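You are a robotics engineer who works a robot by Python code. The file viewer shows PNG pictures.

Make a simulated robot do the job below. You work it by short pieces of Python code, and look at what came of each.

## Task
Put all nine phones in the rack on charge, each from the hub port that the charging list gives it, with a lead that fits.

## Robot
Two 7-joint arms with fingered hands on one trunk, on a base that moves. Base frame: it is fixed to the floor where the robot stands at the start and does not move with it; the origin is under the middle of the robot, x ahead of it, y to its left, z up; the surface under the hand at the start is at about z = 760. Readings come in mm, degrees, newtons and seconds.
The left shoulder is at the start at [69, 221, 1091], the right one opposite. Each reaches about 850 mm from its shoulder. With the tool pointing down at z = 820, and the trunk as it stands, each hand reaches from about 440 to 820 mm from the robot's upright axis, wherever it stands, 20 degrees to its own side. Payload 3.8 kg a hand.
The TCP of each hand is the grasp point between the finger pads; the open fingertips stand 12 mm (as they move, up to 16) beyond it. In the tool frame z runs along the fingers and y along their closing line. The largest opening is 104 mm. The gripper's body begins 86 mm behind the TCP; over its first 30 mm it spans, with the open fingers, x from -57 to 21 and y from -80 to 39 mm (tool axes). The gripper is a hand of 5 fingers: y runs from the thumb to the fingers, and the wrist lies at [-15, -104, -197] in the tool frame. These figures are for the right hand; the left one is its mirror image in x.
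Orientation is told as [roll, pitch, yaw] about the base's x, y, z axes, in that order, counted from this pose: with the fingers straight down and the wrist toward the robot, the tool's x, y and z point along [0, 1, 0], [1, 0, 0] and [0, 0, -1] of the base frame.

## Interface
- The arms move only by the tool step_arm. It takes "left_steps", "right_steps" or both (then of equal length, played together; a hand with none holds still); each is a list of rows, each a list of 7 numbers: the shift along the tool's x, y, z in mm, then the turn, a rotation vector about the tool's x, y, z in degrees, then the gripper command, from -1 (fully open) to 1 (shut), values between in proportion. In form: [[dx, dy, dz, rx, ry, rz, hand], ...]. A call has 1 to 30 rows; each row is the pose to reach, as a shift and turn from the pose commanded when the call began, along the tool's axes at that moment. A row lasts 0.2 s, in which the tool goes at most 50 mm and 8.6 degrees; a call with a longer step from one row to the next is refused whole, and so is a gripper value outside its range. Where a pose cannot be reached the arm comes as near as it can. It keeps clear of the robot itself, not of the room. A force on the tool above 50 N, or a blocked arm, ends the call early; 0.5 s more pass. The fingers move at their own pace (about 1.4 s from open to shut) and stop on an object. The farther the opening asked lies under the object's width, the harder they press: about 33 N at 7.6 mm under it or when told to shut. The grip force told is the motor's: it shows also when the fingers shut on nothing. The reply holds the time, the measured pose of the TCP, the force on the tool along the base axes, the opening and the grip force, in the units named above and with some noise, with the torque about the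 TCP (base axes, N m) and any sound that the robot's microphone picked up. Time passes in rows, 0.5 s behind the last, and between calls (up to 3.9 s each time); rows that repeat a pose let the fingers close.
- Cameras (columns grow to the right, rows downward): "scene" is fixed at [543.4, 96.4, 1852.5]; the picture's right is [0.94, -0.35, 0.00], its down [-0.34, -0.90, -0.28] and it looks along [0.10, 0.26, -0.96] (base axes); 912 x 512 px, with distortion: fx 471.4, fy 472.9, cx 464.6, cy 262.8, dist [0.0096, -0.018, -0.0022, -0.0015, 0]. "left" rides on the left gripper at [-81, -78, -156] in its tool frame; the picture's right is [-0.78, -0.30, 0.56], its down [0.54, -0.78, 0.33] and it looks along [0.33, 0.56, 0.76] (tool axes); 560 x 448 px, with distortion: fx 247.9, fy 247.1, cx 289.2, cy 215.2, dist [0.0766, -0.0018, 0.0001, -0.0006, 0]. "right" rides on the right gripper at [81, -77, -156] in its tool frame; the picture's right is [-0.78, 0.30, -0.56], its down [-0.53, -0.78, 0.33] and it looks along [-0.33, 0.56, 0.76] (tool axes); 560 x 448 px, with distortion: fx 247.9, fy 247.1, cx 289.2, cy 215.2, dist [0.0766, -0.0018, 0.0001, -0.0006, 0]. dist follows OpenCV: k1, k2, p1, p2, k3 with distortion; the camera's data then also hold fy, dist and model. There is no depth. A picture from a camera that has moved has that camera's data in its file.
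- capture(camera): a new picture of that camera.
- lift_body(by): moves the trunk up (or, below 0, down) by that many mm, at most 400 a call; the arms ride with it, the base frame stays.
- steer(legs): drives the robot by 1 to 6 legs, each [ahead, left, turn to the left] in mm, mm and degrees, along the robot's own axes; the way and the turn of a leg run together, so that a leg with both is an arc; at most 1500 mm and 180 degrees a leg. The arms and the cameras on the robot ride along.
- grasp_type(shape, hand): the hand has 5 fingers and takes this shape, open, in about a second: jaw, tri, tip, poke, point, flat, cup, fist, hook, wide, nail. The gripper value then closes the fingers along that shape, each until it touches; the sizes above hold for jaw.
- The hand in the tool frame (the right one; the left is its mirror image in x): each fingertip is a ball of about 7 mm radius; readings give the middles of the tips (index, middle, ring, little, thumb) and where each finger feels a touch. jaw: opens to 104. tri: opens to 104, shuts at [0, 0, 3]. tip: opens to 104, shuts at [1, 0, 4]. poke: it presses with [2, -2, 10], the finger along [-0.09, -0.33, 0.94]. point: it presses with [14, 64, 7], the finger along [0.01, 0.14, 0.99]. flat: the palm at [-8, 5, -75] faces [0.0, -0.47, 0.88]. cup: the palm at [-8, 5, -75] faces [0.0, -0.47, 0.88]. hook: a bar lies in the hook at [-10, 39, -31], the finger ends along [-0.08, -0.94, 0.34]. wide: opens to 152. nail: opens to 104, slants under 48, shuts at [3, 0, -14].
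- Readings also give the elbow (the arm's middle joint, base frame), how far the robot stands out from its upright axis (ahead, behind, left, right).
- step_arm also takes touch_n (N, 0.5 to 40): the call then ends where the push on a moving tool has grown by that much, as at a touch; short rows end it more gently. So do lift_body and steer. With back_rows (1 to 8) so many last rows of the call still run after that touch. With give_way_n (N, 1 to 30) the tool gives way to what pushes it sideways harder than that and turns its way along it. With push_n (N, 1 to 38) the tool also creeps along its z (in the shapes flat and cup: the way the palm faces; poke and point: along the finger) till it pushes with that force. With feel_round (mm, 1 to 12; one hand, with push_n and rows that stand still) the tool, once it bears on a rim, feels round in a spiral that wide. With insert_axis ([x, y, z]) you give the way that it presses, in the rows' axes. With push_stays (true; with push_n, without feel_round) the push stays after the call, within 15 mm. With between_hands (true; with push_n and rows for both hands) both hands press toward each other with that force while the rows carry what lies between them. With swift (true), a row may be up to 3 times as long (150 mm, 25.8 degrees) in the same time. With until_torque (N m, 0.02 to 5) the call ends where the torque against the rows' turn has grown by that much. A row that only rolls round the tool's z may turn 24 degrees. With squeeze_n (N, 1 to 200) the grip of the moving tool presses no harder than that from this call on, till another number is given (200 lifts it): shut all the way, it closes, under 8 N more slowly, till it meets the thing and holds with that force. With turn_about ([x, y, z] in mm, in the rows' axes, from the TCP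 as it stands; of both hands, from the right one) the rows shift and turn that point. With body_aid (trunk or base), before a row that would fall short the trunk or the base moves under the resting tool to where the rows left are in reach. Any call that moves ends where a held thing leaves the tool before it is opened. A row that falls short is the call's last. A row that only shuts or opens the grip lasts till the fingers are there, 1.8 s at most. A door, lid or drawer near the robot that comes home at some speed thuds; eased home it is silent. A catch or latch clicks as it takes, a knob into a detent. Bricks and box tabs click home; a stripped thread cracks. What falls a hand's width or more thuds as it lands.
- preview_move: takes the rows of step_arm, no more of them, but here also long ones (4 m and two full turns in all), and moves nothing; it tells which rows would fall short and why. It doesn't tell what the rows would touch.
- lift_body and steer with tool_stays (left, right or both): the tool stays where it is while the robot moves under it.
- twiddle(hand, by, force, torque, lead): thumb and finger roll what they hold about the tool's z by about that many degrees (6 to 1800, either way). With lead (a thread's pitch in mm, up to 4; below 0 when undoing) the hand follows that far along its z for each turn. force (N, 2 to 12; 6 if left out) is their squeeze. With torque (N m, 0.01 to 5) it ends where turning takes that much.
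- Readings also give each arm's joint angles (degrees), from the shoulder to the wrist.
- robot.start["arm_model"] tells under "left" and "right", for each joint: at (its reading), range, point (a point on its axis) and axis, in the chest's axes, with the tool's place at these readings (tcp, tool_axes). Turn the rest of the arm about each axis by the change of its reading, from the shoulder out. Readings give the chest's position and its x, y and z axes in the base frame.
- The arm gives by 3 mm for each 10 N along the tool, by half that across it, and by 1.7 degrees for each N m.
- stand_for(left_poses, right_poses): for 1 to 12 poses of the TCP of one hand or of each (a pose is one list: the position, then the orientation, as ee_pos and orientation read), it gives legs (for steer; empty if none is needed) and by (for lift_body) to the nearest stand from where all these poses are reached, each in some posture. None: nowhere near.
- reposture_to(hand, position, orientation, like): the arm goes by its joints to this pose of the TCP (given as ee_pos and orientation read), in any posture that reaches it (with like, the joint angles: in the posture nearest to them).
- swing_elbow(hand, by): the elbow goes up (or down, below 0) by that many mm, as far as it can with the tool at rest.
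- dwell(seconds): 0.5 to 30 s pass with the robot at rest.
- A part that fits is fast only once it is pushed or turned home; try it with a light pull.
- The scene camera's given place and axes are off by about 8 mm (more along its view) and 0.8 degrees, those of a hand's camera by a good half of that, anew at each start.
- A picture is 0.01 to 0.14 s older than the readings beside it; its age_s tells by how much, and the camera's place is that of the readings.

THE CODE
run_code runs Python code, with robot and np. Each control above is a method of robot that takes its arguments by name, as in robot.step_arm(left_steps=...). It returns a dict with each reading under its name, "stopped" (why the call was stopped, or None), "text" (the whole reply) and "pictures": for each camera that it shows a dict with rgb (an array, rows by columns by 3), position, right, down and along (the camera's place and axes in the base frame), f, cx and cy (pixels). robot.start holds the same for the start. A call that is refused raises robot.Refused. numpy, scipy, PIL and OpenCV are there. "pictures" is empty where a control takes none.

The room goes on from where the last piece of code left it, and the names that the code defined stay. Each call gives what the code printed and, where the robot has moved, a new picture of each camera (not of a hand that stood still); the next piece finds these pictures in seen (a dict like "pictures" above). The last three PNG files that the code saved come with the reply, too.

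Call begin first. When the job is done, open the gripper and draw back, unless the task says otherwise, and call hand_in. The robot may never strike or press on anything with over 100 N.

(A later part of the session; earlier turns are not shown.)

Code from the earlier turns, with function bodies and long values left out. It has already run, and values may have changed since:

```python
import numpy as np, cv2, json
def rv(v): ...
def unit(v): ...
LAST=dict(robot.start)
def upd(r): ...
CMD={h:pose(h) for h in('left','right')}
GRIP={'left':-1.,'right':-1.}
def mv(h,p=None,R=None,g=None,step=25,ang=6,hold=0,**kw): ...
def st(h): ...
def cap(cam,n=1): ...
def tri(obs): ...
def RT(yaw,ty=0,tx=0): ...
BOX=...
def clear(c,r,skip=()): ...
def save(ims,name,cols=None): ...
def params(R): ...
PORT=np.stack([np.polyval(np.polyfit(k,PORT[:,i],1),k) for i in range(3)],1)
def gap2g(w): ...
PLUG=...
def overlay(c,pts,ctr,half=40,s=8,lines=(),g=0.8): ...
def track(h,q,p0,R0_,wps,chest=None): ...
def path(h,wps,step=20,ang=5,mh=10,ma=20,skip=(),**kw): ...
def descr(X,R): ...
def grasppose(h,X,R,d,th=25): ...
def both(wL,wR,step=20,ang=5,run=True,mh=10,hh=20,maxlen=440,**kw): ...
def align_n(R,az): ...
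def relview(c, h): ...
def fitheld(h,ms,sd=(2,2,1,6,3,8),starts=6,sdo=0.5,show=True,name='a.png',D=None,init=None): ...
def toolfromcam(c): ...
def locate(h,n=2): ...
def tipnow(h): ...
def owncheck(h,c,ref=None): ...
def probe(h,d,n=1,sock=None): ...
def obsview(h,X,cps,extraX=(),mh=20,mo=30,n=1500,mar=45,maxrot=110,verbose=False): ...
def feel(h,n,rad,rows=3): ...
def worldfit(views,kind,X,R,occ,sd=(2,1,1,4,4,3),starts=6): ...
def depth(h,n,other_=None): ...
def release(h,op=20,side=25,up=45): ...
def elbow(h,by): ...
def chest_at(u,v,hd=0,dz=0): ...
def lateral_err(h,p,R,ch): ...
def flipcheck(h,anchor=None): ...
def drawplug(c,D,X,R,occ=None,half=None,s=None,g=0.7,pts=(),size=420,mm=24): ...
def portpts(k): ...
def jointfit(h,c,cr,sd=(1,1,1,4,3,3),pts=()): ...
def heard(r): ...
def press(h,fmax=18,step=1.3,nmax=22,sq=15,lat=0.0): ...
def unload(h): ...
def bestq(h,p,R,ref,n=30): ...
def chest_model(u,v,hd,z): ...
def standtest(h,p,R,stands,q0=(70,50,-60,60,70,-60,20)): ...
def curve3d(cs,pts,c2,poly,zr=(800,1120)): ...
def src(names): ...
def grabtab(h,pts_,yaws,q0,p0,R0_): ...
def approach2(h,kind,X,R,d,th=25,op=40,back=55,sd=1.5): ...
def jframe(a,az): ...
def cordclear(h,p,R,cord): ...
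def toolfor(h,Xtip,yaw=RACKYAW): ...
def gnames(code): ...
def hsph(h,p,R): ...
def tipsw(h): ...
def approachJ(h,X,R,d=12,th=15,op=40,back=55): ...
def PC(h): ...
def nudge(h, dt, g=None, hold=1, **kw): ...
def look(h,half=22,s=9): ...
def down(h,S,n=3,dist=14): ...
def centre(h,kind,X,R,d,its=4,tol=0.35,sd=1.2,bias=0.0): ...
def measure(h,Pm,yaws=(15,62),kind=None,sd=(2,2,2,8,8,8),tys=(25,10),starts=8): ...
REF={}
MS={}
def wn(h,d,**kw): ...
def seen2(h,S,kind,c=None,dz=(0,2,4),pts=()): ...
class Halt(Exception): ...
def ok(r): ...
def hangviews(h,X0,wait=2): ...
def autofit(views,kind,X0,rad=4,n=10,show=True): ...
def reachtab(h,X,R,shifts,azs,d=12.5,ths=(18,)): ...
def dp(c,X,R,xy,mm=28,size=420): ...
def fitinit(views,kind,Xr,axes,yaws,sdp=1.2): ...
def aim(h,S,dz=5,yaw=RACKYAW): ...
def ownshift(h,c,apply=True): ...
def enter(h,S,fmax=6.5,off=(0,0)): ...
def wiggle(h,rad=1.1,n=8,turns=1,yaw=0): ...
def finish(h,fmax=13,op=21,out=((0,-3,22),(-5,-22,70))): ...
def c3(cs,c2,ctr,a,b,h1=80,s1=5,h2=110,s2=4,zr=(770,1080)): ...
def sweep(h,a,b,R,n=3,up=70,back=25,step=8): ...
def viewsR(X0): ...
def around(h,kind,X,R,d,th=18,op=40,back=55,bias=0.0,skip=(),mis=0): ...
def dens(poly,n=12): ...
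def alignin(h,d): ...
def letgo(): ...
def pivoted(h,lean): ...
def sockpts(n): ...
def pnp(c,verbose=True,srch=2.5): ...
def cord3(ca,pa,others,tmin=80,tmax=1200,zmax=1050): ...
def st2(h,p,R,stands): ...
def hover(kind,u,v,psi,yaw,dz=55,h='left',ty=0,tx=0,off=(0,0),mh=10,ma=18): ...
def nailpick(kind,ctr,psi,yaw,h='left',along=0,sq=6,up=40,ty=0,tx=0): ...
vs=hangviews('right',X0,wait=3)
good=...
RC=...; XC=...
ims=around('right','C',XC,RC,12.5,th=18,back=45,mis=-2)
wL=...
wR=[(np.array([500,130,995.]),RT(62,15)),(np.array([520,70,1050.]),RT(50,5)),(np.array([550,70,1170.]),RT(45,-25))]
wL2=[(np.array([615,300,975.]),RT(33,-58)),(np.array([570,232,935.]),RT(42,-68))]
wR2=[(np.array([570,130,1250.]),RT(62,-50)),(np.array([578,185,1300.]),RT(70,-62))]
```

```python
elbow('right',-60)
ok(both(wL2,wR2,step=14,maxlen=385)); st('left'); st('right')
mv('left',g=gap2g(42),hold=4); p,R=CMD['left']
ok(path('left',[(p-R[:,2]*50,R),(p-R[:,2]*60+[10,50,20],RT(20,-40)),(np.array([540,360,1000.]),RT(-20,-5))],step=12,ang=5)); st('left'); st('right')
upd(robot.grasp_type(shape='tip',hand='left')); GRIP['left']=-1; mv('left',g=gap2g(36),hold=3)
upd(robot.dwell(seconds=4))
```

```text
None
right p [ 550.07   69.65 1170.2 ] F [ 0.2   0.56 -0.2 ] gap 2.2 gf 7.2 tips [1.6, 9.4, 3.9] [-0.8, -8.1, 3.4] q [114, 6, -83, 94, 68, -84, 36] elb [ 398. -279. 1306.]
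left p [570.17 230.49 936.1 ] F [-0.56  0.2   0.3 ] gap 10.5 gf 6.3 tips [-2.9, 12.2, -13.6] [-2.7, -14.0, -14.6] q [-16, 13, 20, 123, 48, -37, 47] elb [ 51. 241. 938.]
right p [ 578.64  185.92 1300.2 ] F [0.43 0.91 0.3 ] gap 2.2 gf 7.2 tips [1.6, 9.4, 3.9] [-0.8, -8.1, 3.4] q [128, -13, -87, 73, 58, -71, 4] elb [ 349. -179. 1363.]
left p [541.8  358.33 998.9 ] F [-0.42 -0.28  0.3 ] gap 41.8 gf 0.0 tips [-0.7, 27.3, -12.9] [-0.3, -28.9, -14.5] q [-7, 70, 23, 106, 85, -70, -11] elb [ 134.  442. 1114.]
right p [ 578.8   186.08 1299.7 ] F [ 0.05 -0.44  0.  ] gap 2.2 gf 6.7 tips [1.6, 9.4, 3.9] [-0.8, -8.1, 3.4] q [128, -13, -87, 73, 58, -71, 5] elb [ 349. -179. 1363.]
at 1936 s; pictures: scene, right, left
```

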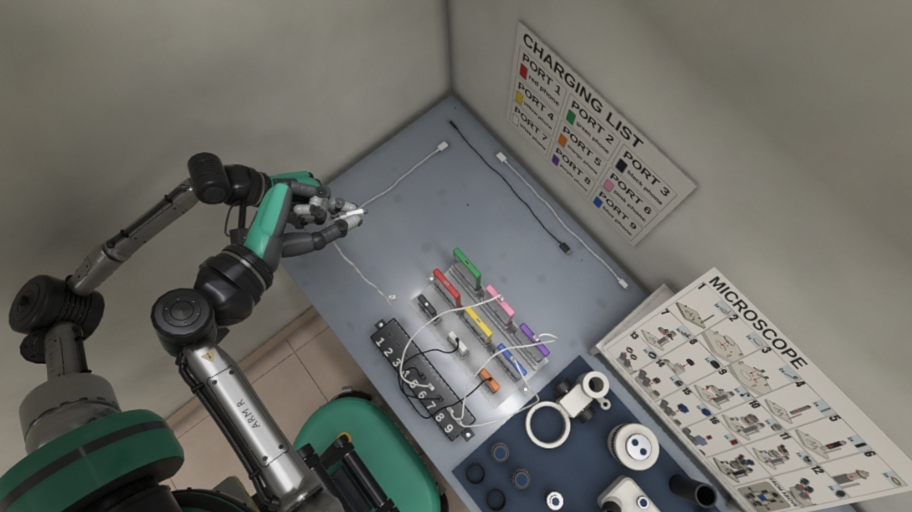

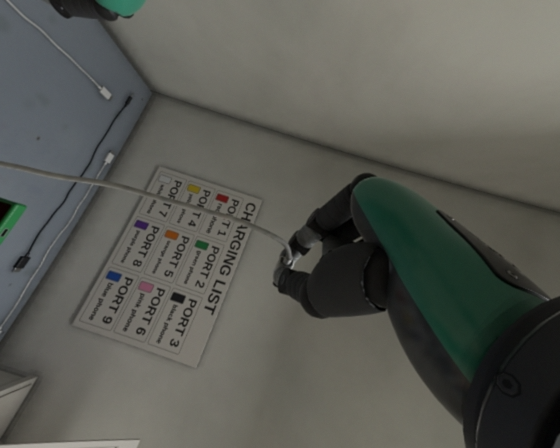

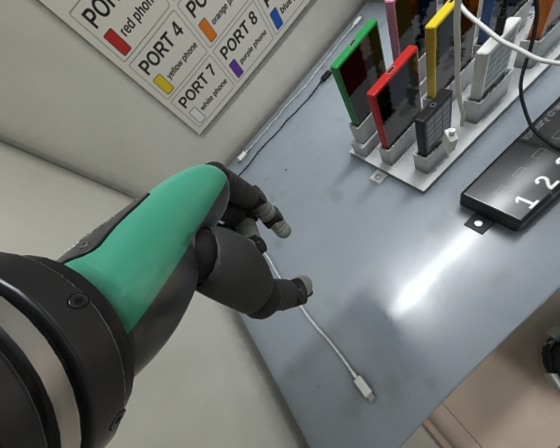

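```python
X0,e=tri([(cap('left'),(450,139)),(cap('scene'),(392,297))]); print(X0,e)
p,R=CMD['right']; r=path('right',[(p+[-30,10,5],R)],step=6); st('right')
if r is not None: X0=X0+[-30,10,5]
vs=hangviews('left',X0,wait=6)
XA,RA=autofit(list(vs),'A',X0); st('left')
```

```text
[554.61 172.24 909.25] [6.1, 2.6]
right p [ 548.64  195.29 1304.6 ] F [-0.42 -0.28  0.5 ] gap 2.3 gf 6.4 tips [1.6, 9.4, 3.9] [-0.8, -8.1, 3.4] q [131, -15, -86, 75, 60, -74, 7] elb [ 343. -171. 1376.]
[(377, ' yaw -6.0'), (371, '] yaw 8.3'), (336, 'yaw -48.2')] 0.87
front [531.8 188.8 917.4] axis [ 0.17  0.78 -0.6 ] yaw -4.5
left p [524.19 252.48 959.1 ] F [-0.26 -0.44 -0.6 ] gap 34.4 gf 0.0 tips [0.0, 24.4, 3.9] [0.0, -26.1, 3.6] q [-3, 57, 14, 112, 84, -70, 9] elb [ 135.  414. 1055.]
at 1952 s; pictures: scene, right, left, a.png
```

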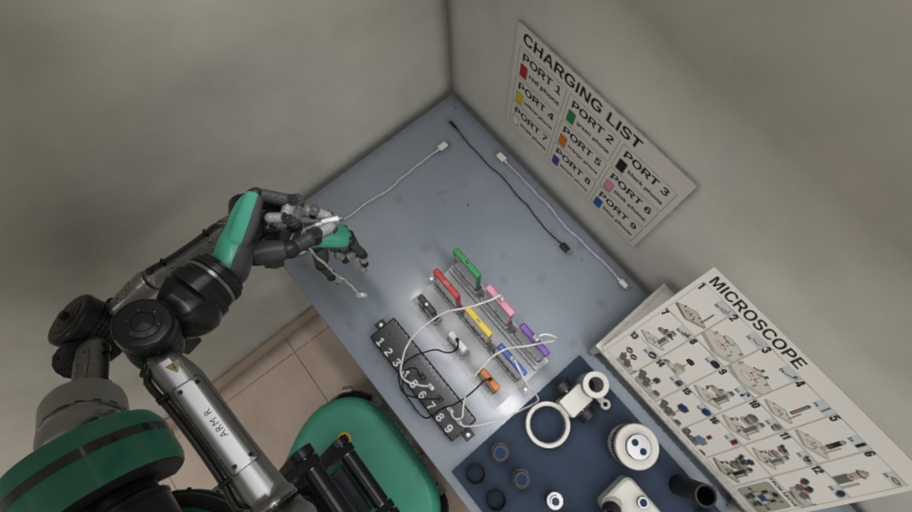

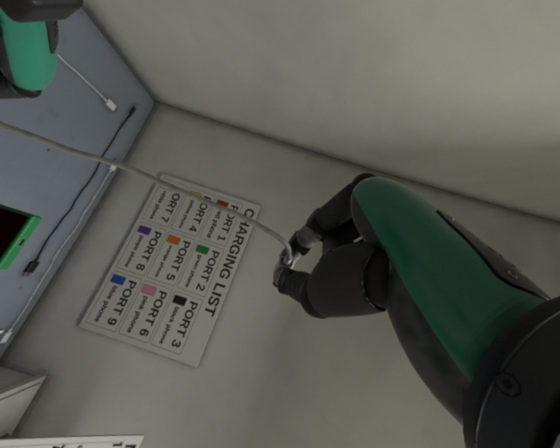

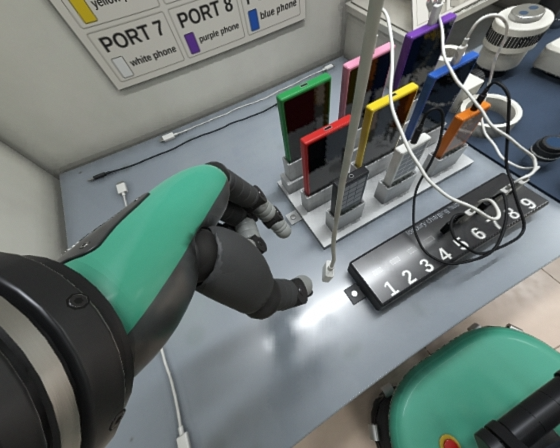

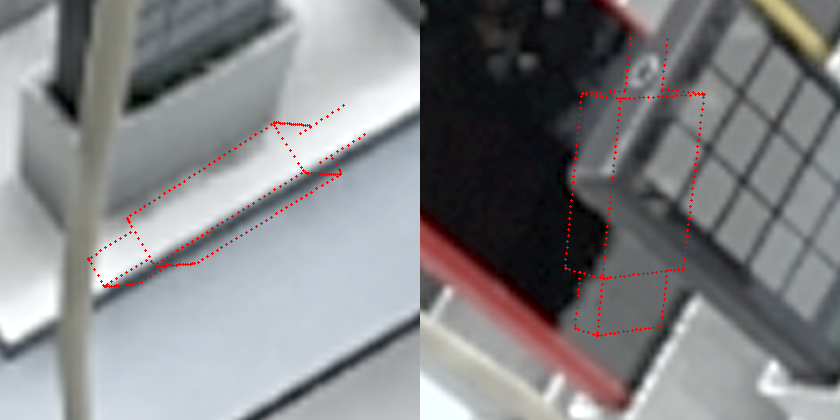

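```python
X0,e=tri([(cap('left'),(329,271)),(cap('scene'),(361,294))]); print(X0,e)
vs=hangviews('left',X0,wait=2)
XA,RA=autofit(list(vs),'A',X0); st('left')
```

```text
[512.9  221.81 902.51] [1.6, 0.7]
[(360, 'yaw -35.7'), (353, ' yaw 23.6'), (348, ' yaw 55.4')] 0.84
front [503.5 229.8 909.1] axis [-0.32  0.44 -0.84] yaw -32.0
left p [513.49 292.31 947.6 ] F [-0.45 -0.37 -0.2 ] gap 34.4 gf 0.0 tips [0.0, 24.4, 3.9] [0.0, -26.1, 3.6] q [-10, 58, 21, 108, 89, -70, 2] elb [ 118.  420. 1062.]
at 1958 s; pictures: scene, left, a.png
```

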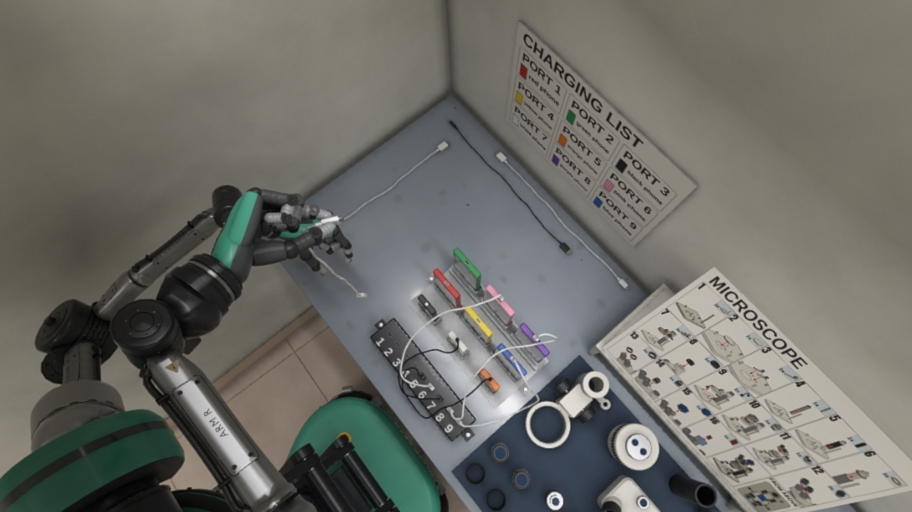

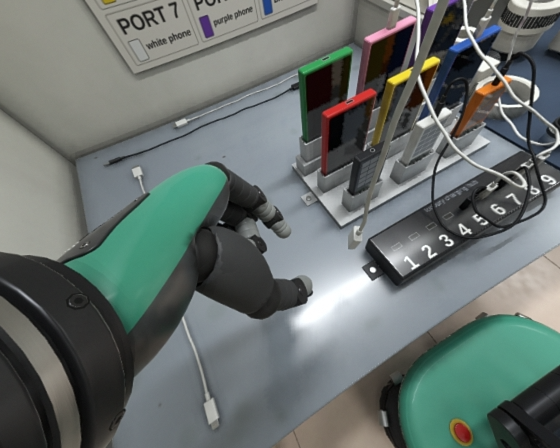

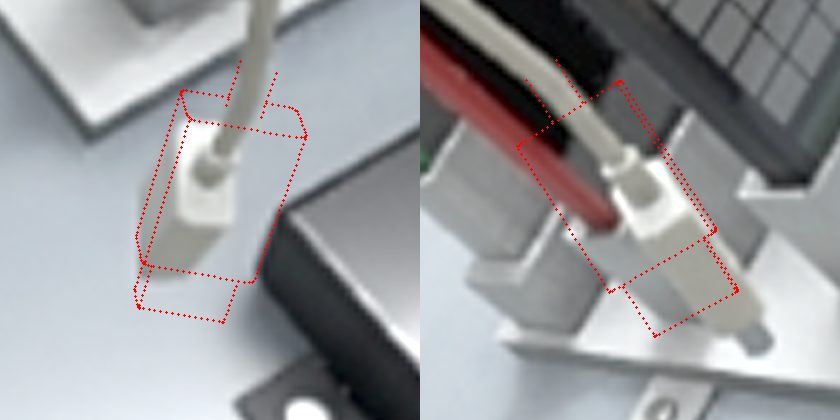

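```python
Xr,e1=tri([(vs[0],dp(vs[0],XA,RA,(207,173))),(vs[1],dp(vs[1],XA,RA,(230,197)))])
Xf,e2=tri([(vs[0],dp(vs[0],XA,RA,(170,240))),(vs[1],dp(vs[1],XA,RA,(314,308)))]); print(Xr,e1,Xf,e2,np.linalg.norm(Xf-Xr),unit(Xf-Xr))
XA,RA=fitinit(list(vs),'A',Xr,[unit(Xf-Xr)],[0,30,60,90,120,150]); print(descr(XA,RA))
```

```text
[512.77 220.01 909.24] [0.5, 0.6] [514.57 222.49 884.92] [0.2, 0.3] 24.51309986734105 [ 0.07  0.1  -0.99]
[(374, 'front [516.1 221.5 885.9] axis [ 0.12  0.08 -0.99] yaw 50.7'), (356, 'front [516.2 222.1 886.2] axis [ 0.14  0.1  -0.98] yaw 61.2'), (297, 'front [516.5 225.5 886.3] axis [ 0.13  0.18 -0.98] yaw -89.5')]
front [516.1 221.5 885.9] axis [ 0.12  0.08 -0.99] yaw 50.7
at 1958 s; pictures: a.png
```

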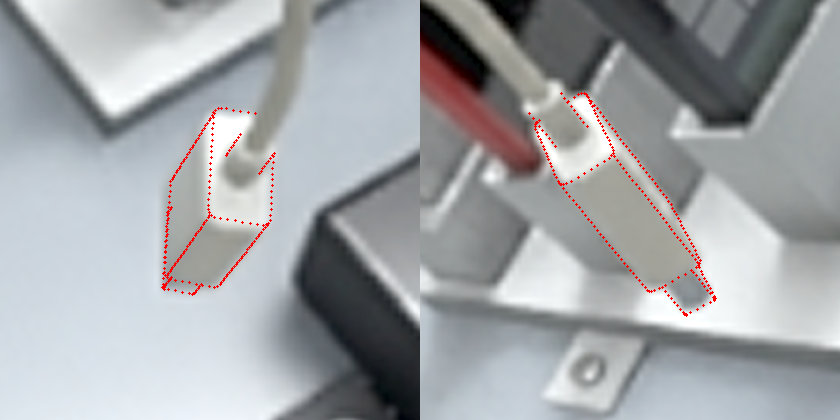

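```python
RA=align_n(RA,50); mis=-5; Rh=rv(RA[:,0]*-mis)@RA; pg,Rg=grasppose('left',XA,Rh,15.5,19); pre=pg+Rh[:,1]*55+[0,0,8]
q,m,ba,em,_=track('left',LAST['left_joint angles'],*CMD['left'],[(pre,Rg),(pg,Rg)]); print(params(Rg),np.round(q),m,ba,em)
ok(path('left',[(pre+[0,15,20],RT(20,-20,0)),(pre,Rg)],step=15,ang=6)); v3=cap('left',2)
XA,RA=fitinit(list(vs)+[v3],'A',XA-RA[:,0]*PLUG['A']['L'],[RA[:,0]],[45,55]); RA=align_n(RA,50); st('left')
import shutil; shutil.copy('a.png','b.png')
ims=around('left','A',XA,RA,15.5,th=19,mis=mis)
```

```text
[ 42.64 -20.66  -8.58] [-12.  34.  -4. 138.  -4. -80.  77.] 2.0 (77.7, 'lwall', 12) 8.841218248548863
[(491, 'front [515.9 221.6 885.4] axis [ 0.11  0.07 -0.99] yaw 51.7'), (491, 'front [515.9 221.6 885.4] axis [ 0.11  0.07 -0.99] yaw 52.0')]
left p [472.91 259.36 908.9 ] F [ 0.24 -0.51  0.  ] gap 34.4 gf 0.2 tips [0.0, 24.4, 3.9] [0.0, -26.1, 3.6] q [-27, 31, 11, 144, 1, -73, 71] elb [ 23. 323. 982.]
grasp [513.3  221.22 903.9 ] [ 43.8  -20.64  -8.05]
in [ 0.   -0.31 -1.3  -1.84 -0.73 -0.28] 0.77
off [-1.04 -0.77  1.57] score 0.76
off [-0.05  0.19  0.16] score 0.76
left p [511.33 221.6  903.4 ] F [1.18 0.64 1.2 ] gap 26.5 gf 0.0 tips [0.2, 20.6, 4.0] [0.4, -21.0, 3.1] q [-12, 29, -3, 138, -6, -81, 73] elb [ 79. 310. 954.]
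at 1966 s; pictures: scene, left, b.png, a.png
```

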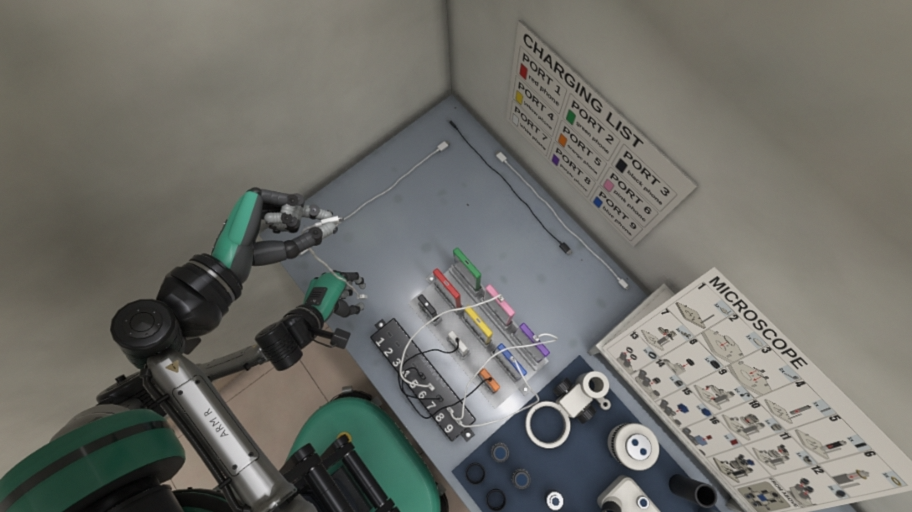

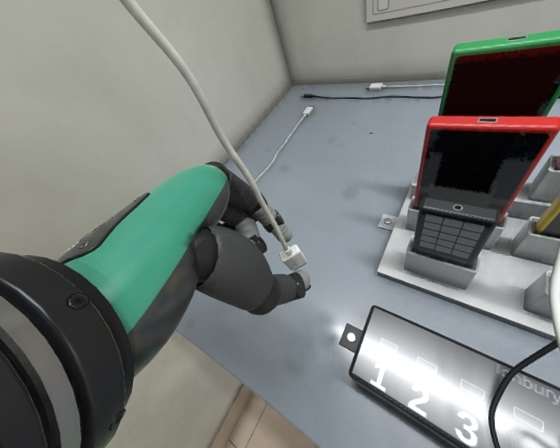

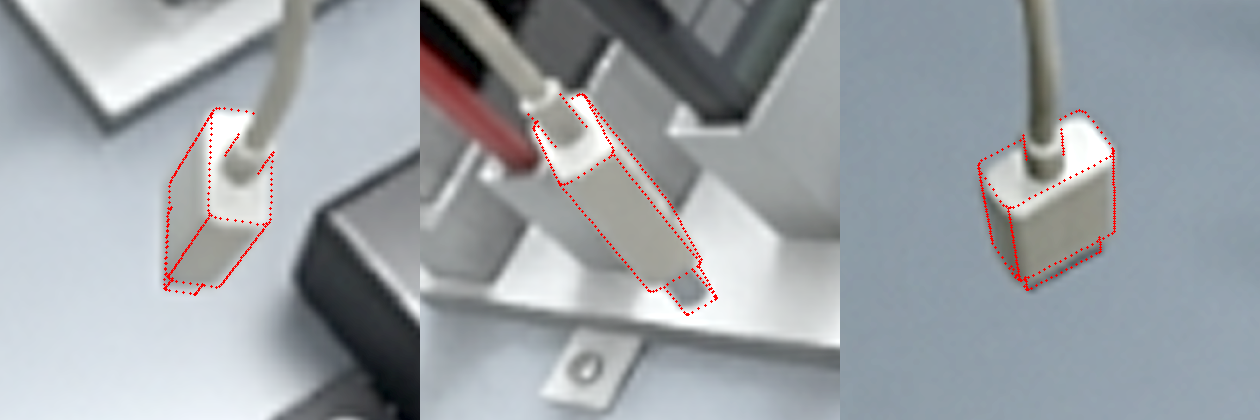

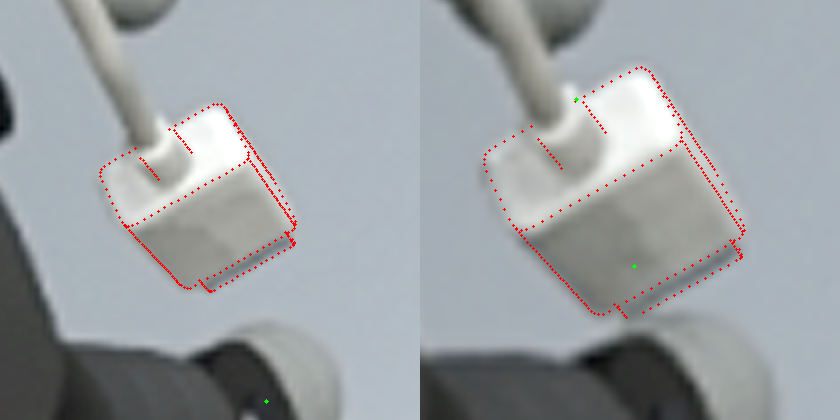

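```python
r=nudge('left',[0,0,0],g=1,hold=6,squeeze_n=7); save([look('left')],'b.png'); st('left'); alignin('left',15.5)
def measure(h,Pm,yaws=(62,15,-35),tys=(10,25,22),sd=(2,2,2,8,8,8),starts=8):
    o='left' if h=='right' else 'right'; sg=1 if h=='right' else -1; Pm=np.array(Pm,float); ms=[]
    for y,ty in zip(yaws,tys):
        w=[(Pm,RT(sg*y,sg*ty))]; r=both(*((w,[CMD[o]]) if h=='left' else ([CMD[o]],w)),ang=6,hh=12,maxlen=999)
        if r is None or r['stopped']: print('view skipped',y); continue
        ms.append(relview(cap(o,3),h))
    ms.append(relview(cap(h,3),h)); REF[h]=ms[-1]; MS[h]=ms
    return fitheld(h,ms,sd=sd,starts=starts,sdo=0.5)
Pm=np.array([660,50,1190.])
wL=[(np.array([545,230,960.]),RT(15,-22)),(np.array([610,200,1080.]),RT(-10,-25)),(Pm,RT(-15,-25))]
wR=[(np.array([560,100,1280.]),RT(55,-35)),(np.array([640,-30,1240.]),RT(35,-10,-35)),(Pm+[61,-110,-25],RT(20,0,-60))]
if LAST['left_finger_gap']>1:
    r=both(wL,wR,step=16,maxlen=410); st('left'); st('right')
    if r is not None and not r['stopped']: measure('left',Pm); st('left')
```

```text
5.1 6.9 [-1.2, 9.6, 4.6] [0.2, -7.6, 3.4] [[-0.3, 5.0, 4.6], None, None, None, [0.7, -3.1, 3.1]] shift [-0.01 -0.99  2.48]
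left p [511.33 221.6  903.4 ] F [-0.73 -0.27  0.3 ] gap 5.1 gf 6.9 tips [-1.2, 9.6, 4.6] [0.2, -7.6, 3.4] q [-12, 29, -3, 138, -6, -81, 73] elb [ 79. 310. 954.]
left p [ 659.04   50.92 1190.  ] F [ 0.48 -1.02 -0.3 ] gap 5.1 gf 7.1 tips [-1.2, 9.6, 4.6] [0.2, -7.6, 3.4] q [71, 26, -25, 89, 62, -95, 31] elb [ 378.  280. 1128.]
right p [ 720.1   -60.06 1164.4 ] F [-0.91 -1.06 -1.3 ] gap 2.5 gf 6.7 tips [1.6, 9.4, 3.9] [-0.8, -8.1, 3.4] q [75, 38, -74, 107, -16, -45, 85] elb [ 356. -436. 1133.]
fits [(-1255, [3.7, 0.6, 24.2]), (-1237, [3.8, 0.7, 24.2]), (-1211, [3.7, 1.7, 24.6])] delta [-3.35 -1.04  0.22 -0.11  1.62 -3.34] offs [-0.15  0.89 -0.31 -0.34  0.06  0.52  0.69  0.02 -0.55]
tip [ 3.73  0.57 24.2 ] axis [ 0.26 -0.03  0.97] n [0.01 1.   0.03] pinch [-12.52   1.01  -0.16]
left p [ 660.56   48.36 1189.6 ] F [-0.02  0.54 -0.4 ] gap 5.2 gf 6.8 tips [-1.2, 9.6, 4.6] [-0.3, -7.6, 2.9] q [75, 22, -38, 100, 31, -112, 80] elb [ 392.  258. 1142.]
at 1984 s; pictures: scene, right, left, b.png, a.png
```

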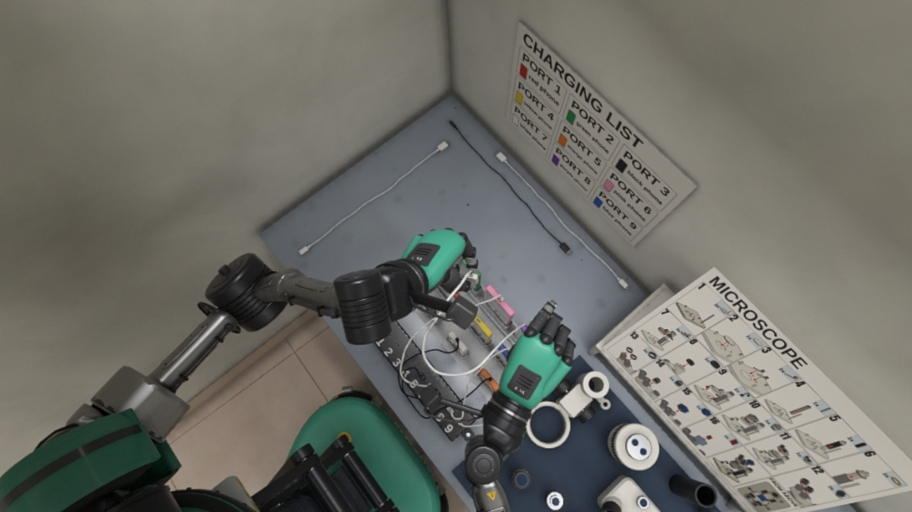

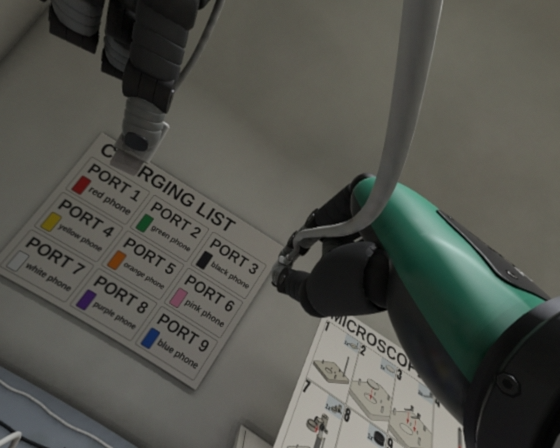

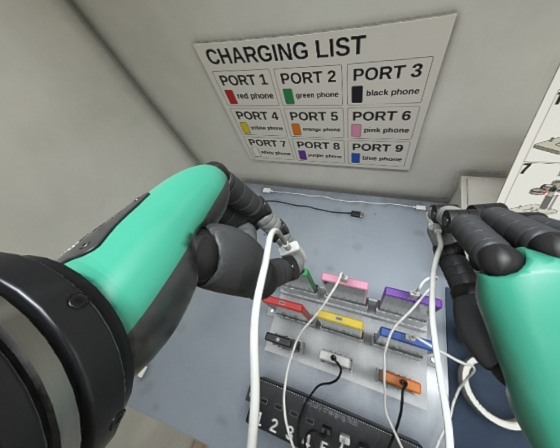

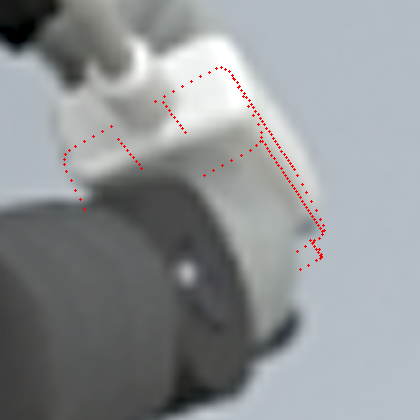

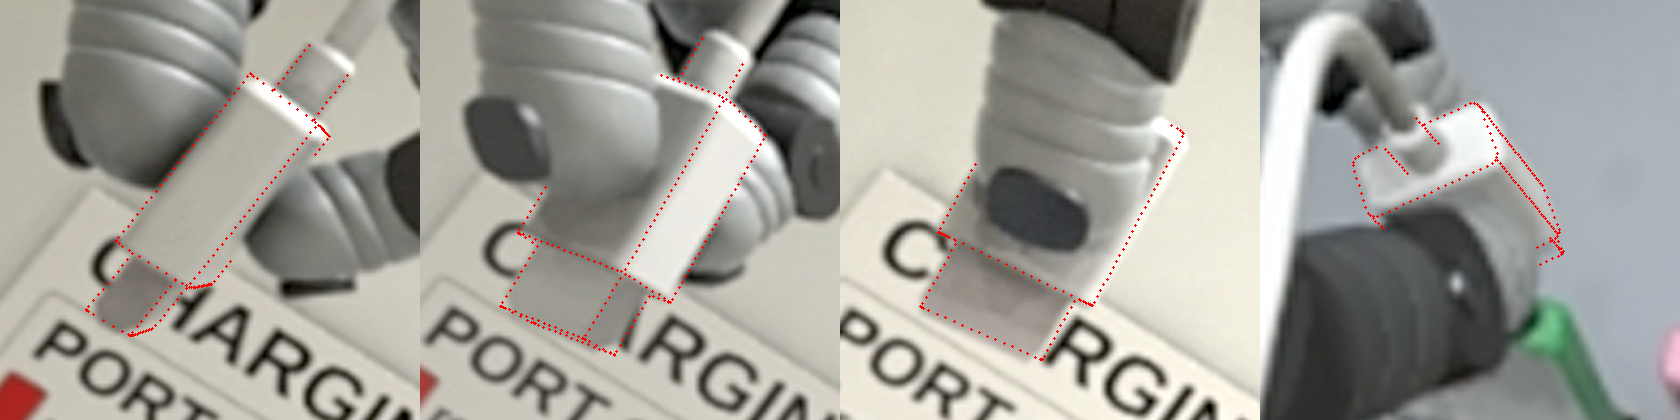

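```python
S=PORT[3]
for off in ([0,85,110],[0,85,8],[0,0,6],[0,0,-8]):
    p,R=toolfor('left',S+off); print(off,p.round(1),params(R).round(1),clear(*hsph('left',p,R)))
p,R=toolfor('left',S+[0,90,110])
wL=[(np.array([590,120,1110.]),RT(10,-20)),(np.array([520,150,1010.]),R),(p,R)]
wR=[(np.array([660,-60,1160.]),RT(17,10,-40)),(np.array([600,-40,1140.]),RT(12,25,-15)),(np.array([570,-20,1115.]),RT(10,30))]
ok(both(wL,wR,step=16,maxlen=380)); st('left'); st('right')
r=path('left',[toolfor('left',S+o) for o in ([0,90,30],[0,85,6])],step=10,mh=6,touch_n=5); print(r and r['stopped']); st('left')
```

```text
[0, 85, 110] [504.7 140.9 930.2] [ -0.2 -15.1  -1.7] (79.1, 'row1', 1)
[0, 85, 8] [504.7 140.9 828.2] [ -0.2 -15.1  -1.7] (20.3, 'hub', 5)
[0, 0, 6] [504.7  55.9 826.2] [ -0.2 -15.1  -1.7] (18.3, 'hub', 5)
[0, 0, -8] [504.7  55.9 812.2] [ -0.2 -15.1  -1.7] (4.3, 'hub', 5)
left p [502.36 147.6  930.3 ] F [ 0.27 -0.73  0.8 ] gap 5.2 gf 7.1 tips [-1.2, 9.6, 4.6] [-0.3, -7.6, 2.9] q [0, 59, -8, 136, 42, -66, 50] elb [ 142.  415. 1055.]
right p [ 568.43  -19.99 1115.6 ] F [-0.17 -0.47  0.4 ] gap 2.7 gf 7.6 tips [0.8, 8.0, 3.9] [0.6, -8.9, 3.1] q [83, 38, -66, 113, 66, -68, 73] elb [ 364. -433. 1171.]
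None
left p [507.12 141.32 826.1 ] F [ 0.28 -0.1  -0.5 ] gap 5.2 gf 6.7 tips [-1.2, 9.6, 4.6] [-0.3, -7.6, 2.9] q [-5, 52, -17, 125, 28, -54, 47] elb [ 122.  391. 1017.]
at 1993 s; pictures: scene, right, left
```

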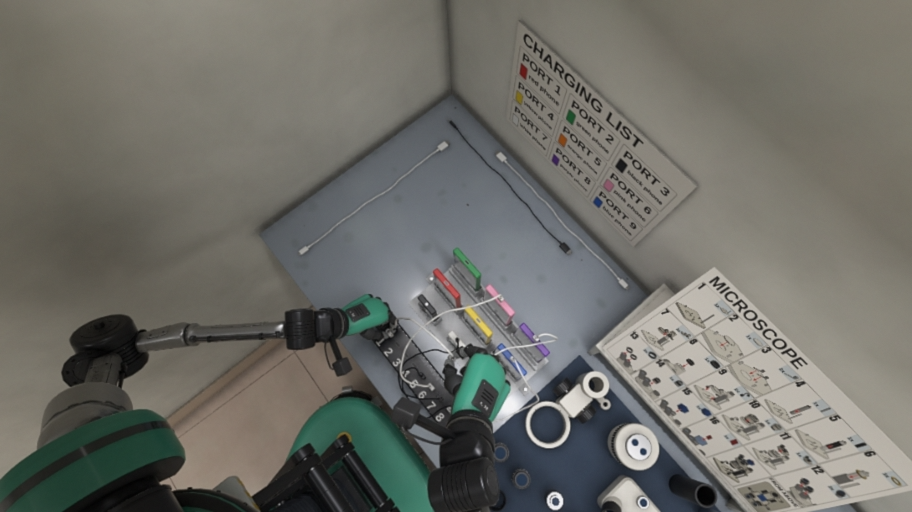

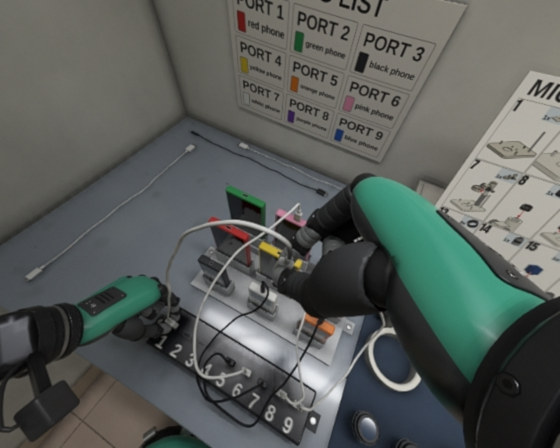

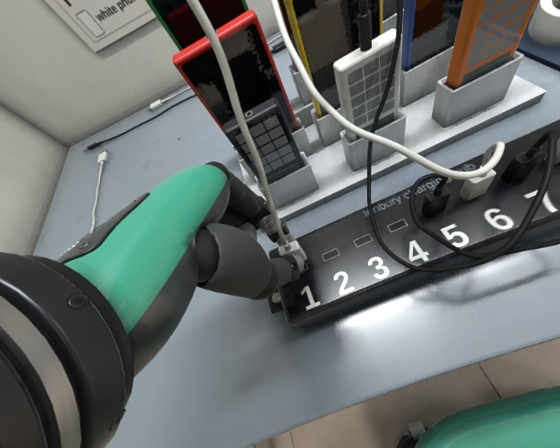

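```python
r=path('left',[toolfor('left',S+o) for o in ([0,0,5],)],step=7,mh=6,touch_n=4); print(r and r['stopped']); st('left')
if r is not None and not r['stopped']:
    c=aim('left',S); ims=ownshift('left',c)
    save(ims+[overlay(c,[S,tipnow('left')],S,40,5,g=0.6)],'a.png')
```

```text
None
left p [504.18  55.39 825.3 ] F [-0.38 -0.18  0.2 ] gap 5.2 gf 7.1 tips [-1.2, 9.6, 4.6] [-0.3, -7.6, 2.9] q [3, 38, -29, 125, 14, -64, 50] elb [143. 332. 968.]
pnp ['black', 1, 2, 3, 4, 5, 7, 9] [-0.7   0.25  0.26  0.02  0.    0.03] rms 0.07
tip-sock [-1.02  0.61  5.04]
own view: ref [ 0.   -0.7   0.03 -0.41  0.    1.85] now [-0.   -0.18  0.59  1.31 -0.   -0.53]
at 1998 s; pictures: scene, left, a.png
```

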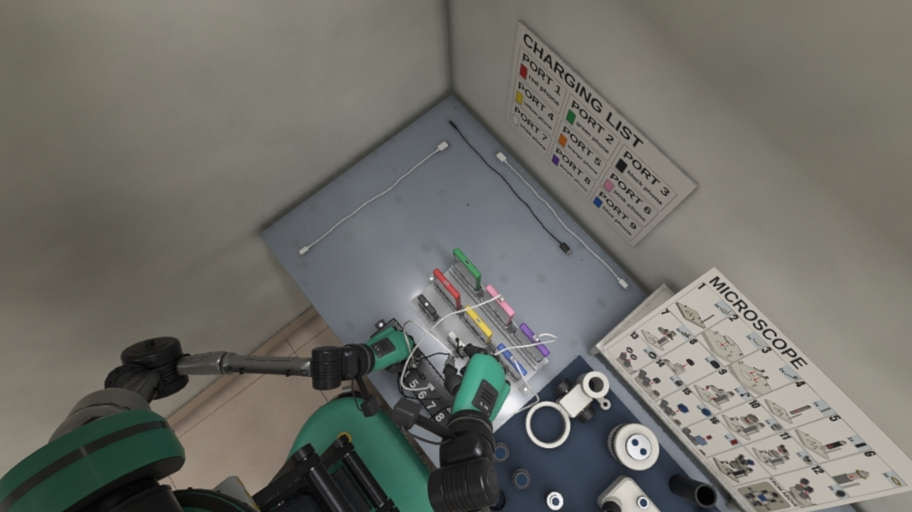

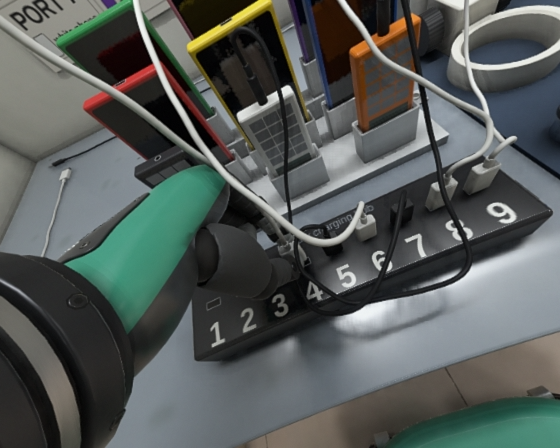

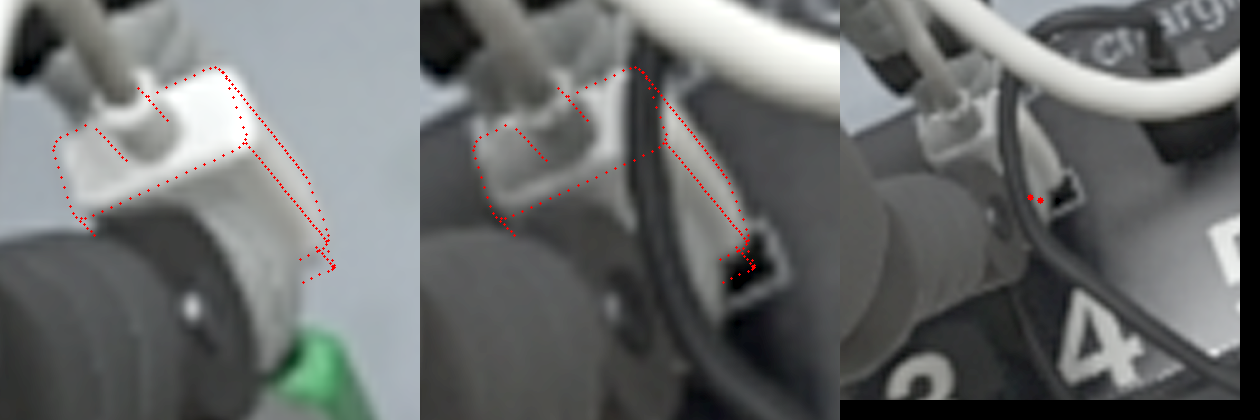

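```python
e,c=enter('left',S); save([overlay(c,[S,tipnow('left')],S,40,5,g=0.6)],'a.png')
```

```text
pnp ['black', 1, 2, 3, 4, 5, 7, 9] [ 0.1   0.28  0.06  0.04  0.01 -0.01] rms 0.1
at [0.5  0.19 3.04]
pnp [1, 2, 3, 4, 5, 7, 9] [ 0.09 -0.03 -0.23  0.01  0.01  0.05] rms 0.03
[(822.3, -0.5), (822.2, -0.5), (819.5, -0.3), (820.5, 1.6), (818.9, 2.1), (819.4, 3.4), (819.0, 4.7), (815.8, 5.8), (816.6, 7.3)] F [-0.52 -0.56  7.3 ] tip-sock [ 1.02 -0.07 -4.86]
at 2005 s; pictures: scene, left, a.png
```

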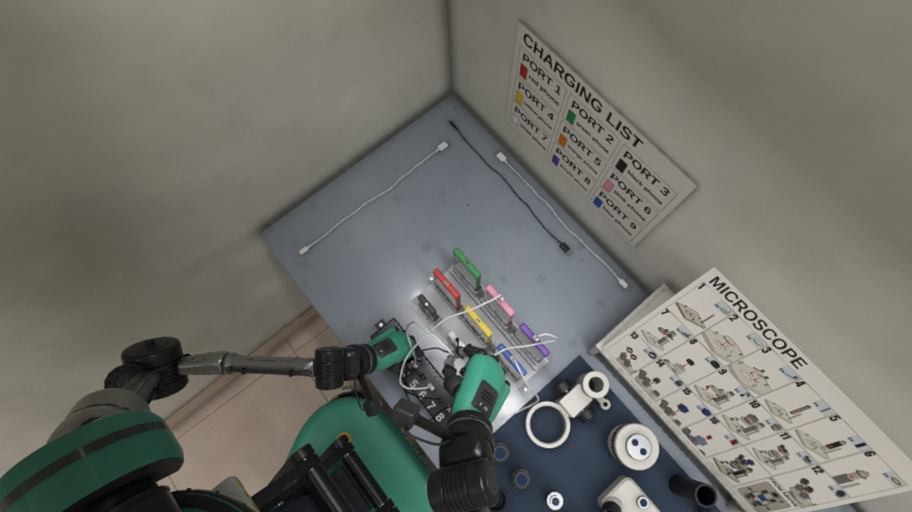

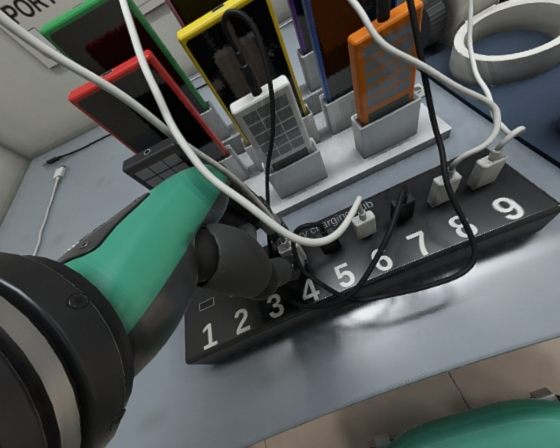

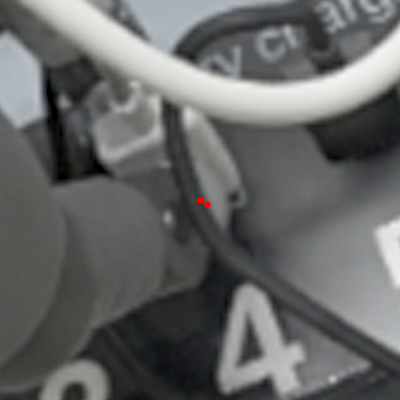

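```python
wn('left',[-0.5,0,0],hold=1)
sn=press('left',fmax=15,sq=15,step=1.5); c=locate('left'); print(tipnow('left')-S); save([overlay(c,[S,tipnow('left')],S,40,5,g=0.6)],'a.png')
```

```text
[(816.2, 8.4), (815.0, 9.4), (814.6, 11.5), (812.8, 13.5), (810.8, 9.7, 'heard: snap')] F [-1.35  0.38  9.7 ] tips [-0.7, 9.6, 4.1] [-0.7, -6.7, 2.9] None
pnp [1, 2, 3, 4, 5, 7, 9] [ 0.05  0.62 -0.22  0.01  0.01  0.06] rms 0.07
[ 0.99 -0.49 -9.98]
at 2014 s; pictures: scene, left, a.png
```

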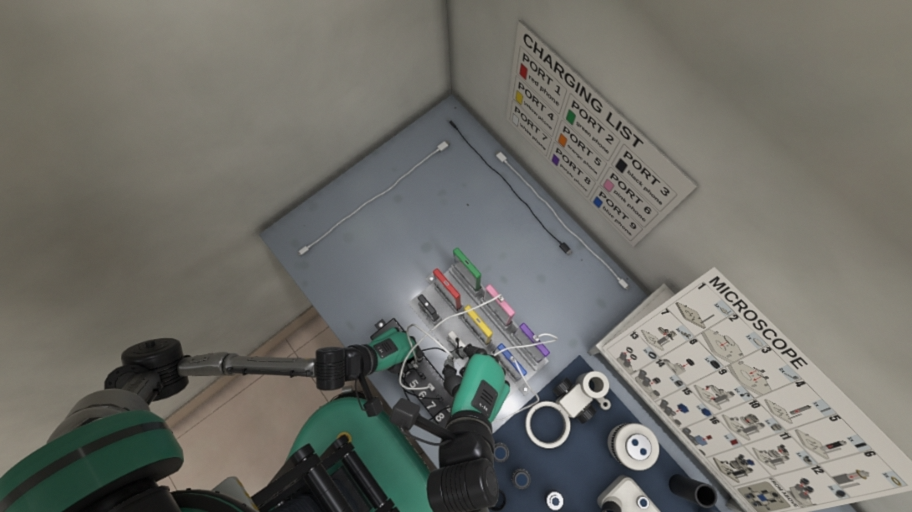

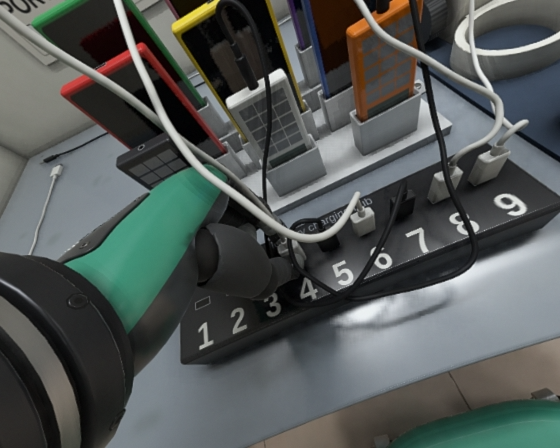

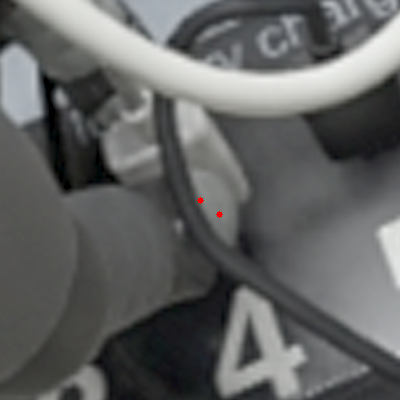

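```python
r=finish('left',fmax=11,out=((0,-12,8),(0,-60,30),(-10,-120,80))); BOX['p4']=([501,45,760],[511,61,828]); st('left'); st('right')
c=cap('left',2); save([overlay(c,[],S+[0,0,15],70,4,g=0.6)],'a.png')
```

```text
last push [-2.57  1.13 11.4 ]
F [ 0.89 -1.38 -0.3 ]
retreat None [ 0.29  0.22 -0.2 ]
left p [495.34 174.86 891.7 ] F [ 0.29  0.22 -0.2 ] gap 18.4 gf 0.1 tips [-0.2, 18.1, 3.7] [-0.1, -18.6, 3.2] q [-13, 62, -2, 133, 41, -55, 48] elb [ 110.  425. 1071.]
right p [ 569.23  -21.02 1115.9 ] F [ 0.04  0.41 -0.6 ] gap 2.5 gf 6.9 tips [0.6, 8.8, 3.9] [-0.2, -7.1, 3.1] q [83, 38, -66, 113, 65, -68, 73] elb [ 364. -433. 1173.]
at 2027 s; pictures: scene, left, a.png
```

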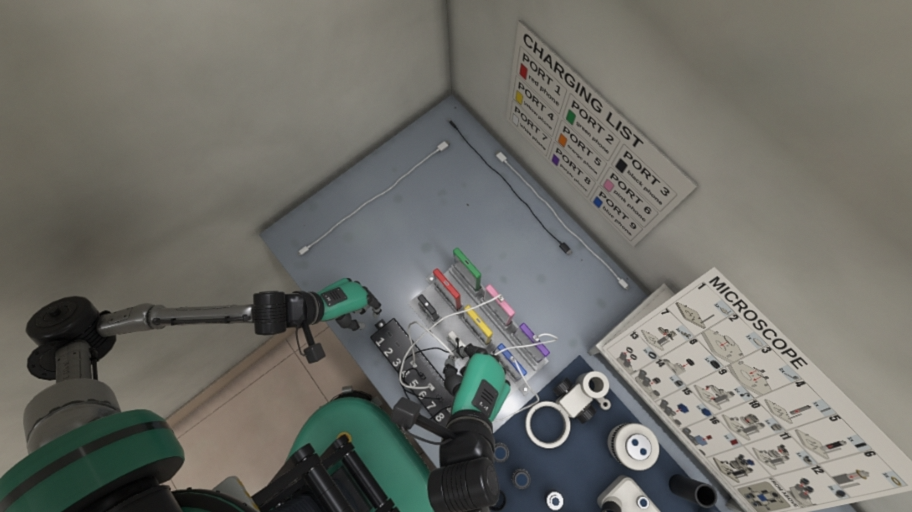

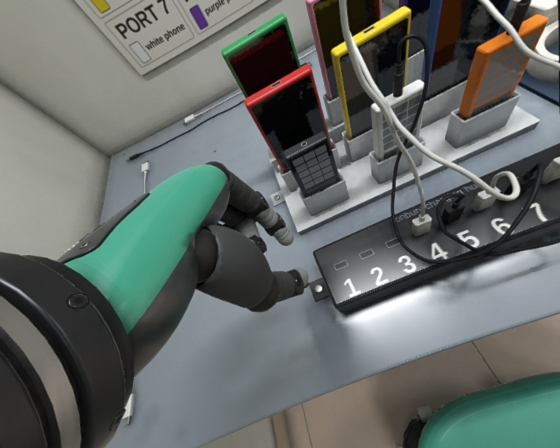

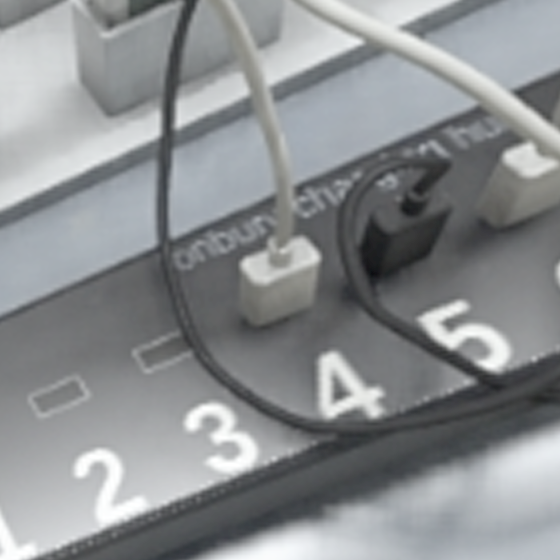

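```python
Pm=np.array([640,-20,1115.])
ok(path('left',[(np.array([520,220,1010.]),RT(-10,-12,-10)),(np.array([640,190,1090.]),RT(-20,0,-40))],step=20,ang=6))
ok(both([(Pm+[61,110,-25],RT(-20,0,-60))],[(Pm,RT(30,20))],step=16,maxlen=999))
measure('right',Pm); st('right'); st('left')
```

```text
fits [(-1278, [-6.0, -0.1, 21.9]), (-1278, [-5.7, -0.2, 21.9]), (-1276, [-5.9, -0.1, 21.8])] delta [ 0.5   0.71  0.06 -4.51  2.69 -3.11] offs [-0.    0.18 -0.21  0.05 -0.21  0.03 -0.56  0.03  0.28]
tip [-6.01 -0.14 21.92] axis [-0.37 -0.04  0.93] n [0.06 1.   0.07] pinch [-13.15  -1.15  -0.32]
right p [ 639.92  -21.47 1116.1 ] F [-0.48  1.02 -0.2 ] gap 3.0 gf 6.5 tips [0.6, 8.8, 3.9] [-0.5, -7.8, 2.7] q [93, 18, -76, 96, 47, -98, 112] elb [ 404. -337. 1212.]
left p [ 700.7    89.86 1087.7 ] F [ 0.56  0.97 -0.1 ] gap 18.4 gf 0.0 tips [-0.2, 18.1, 3.7] [-0.1, -18.6, 3.2] q [21, 33, -18, 114, 9, -20, 28] elb [221. 318. 982.]
at 2039 s; pictures: scene, right, left, a.png
```

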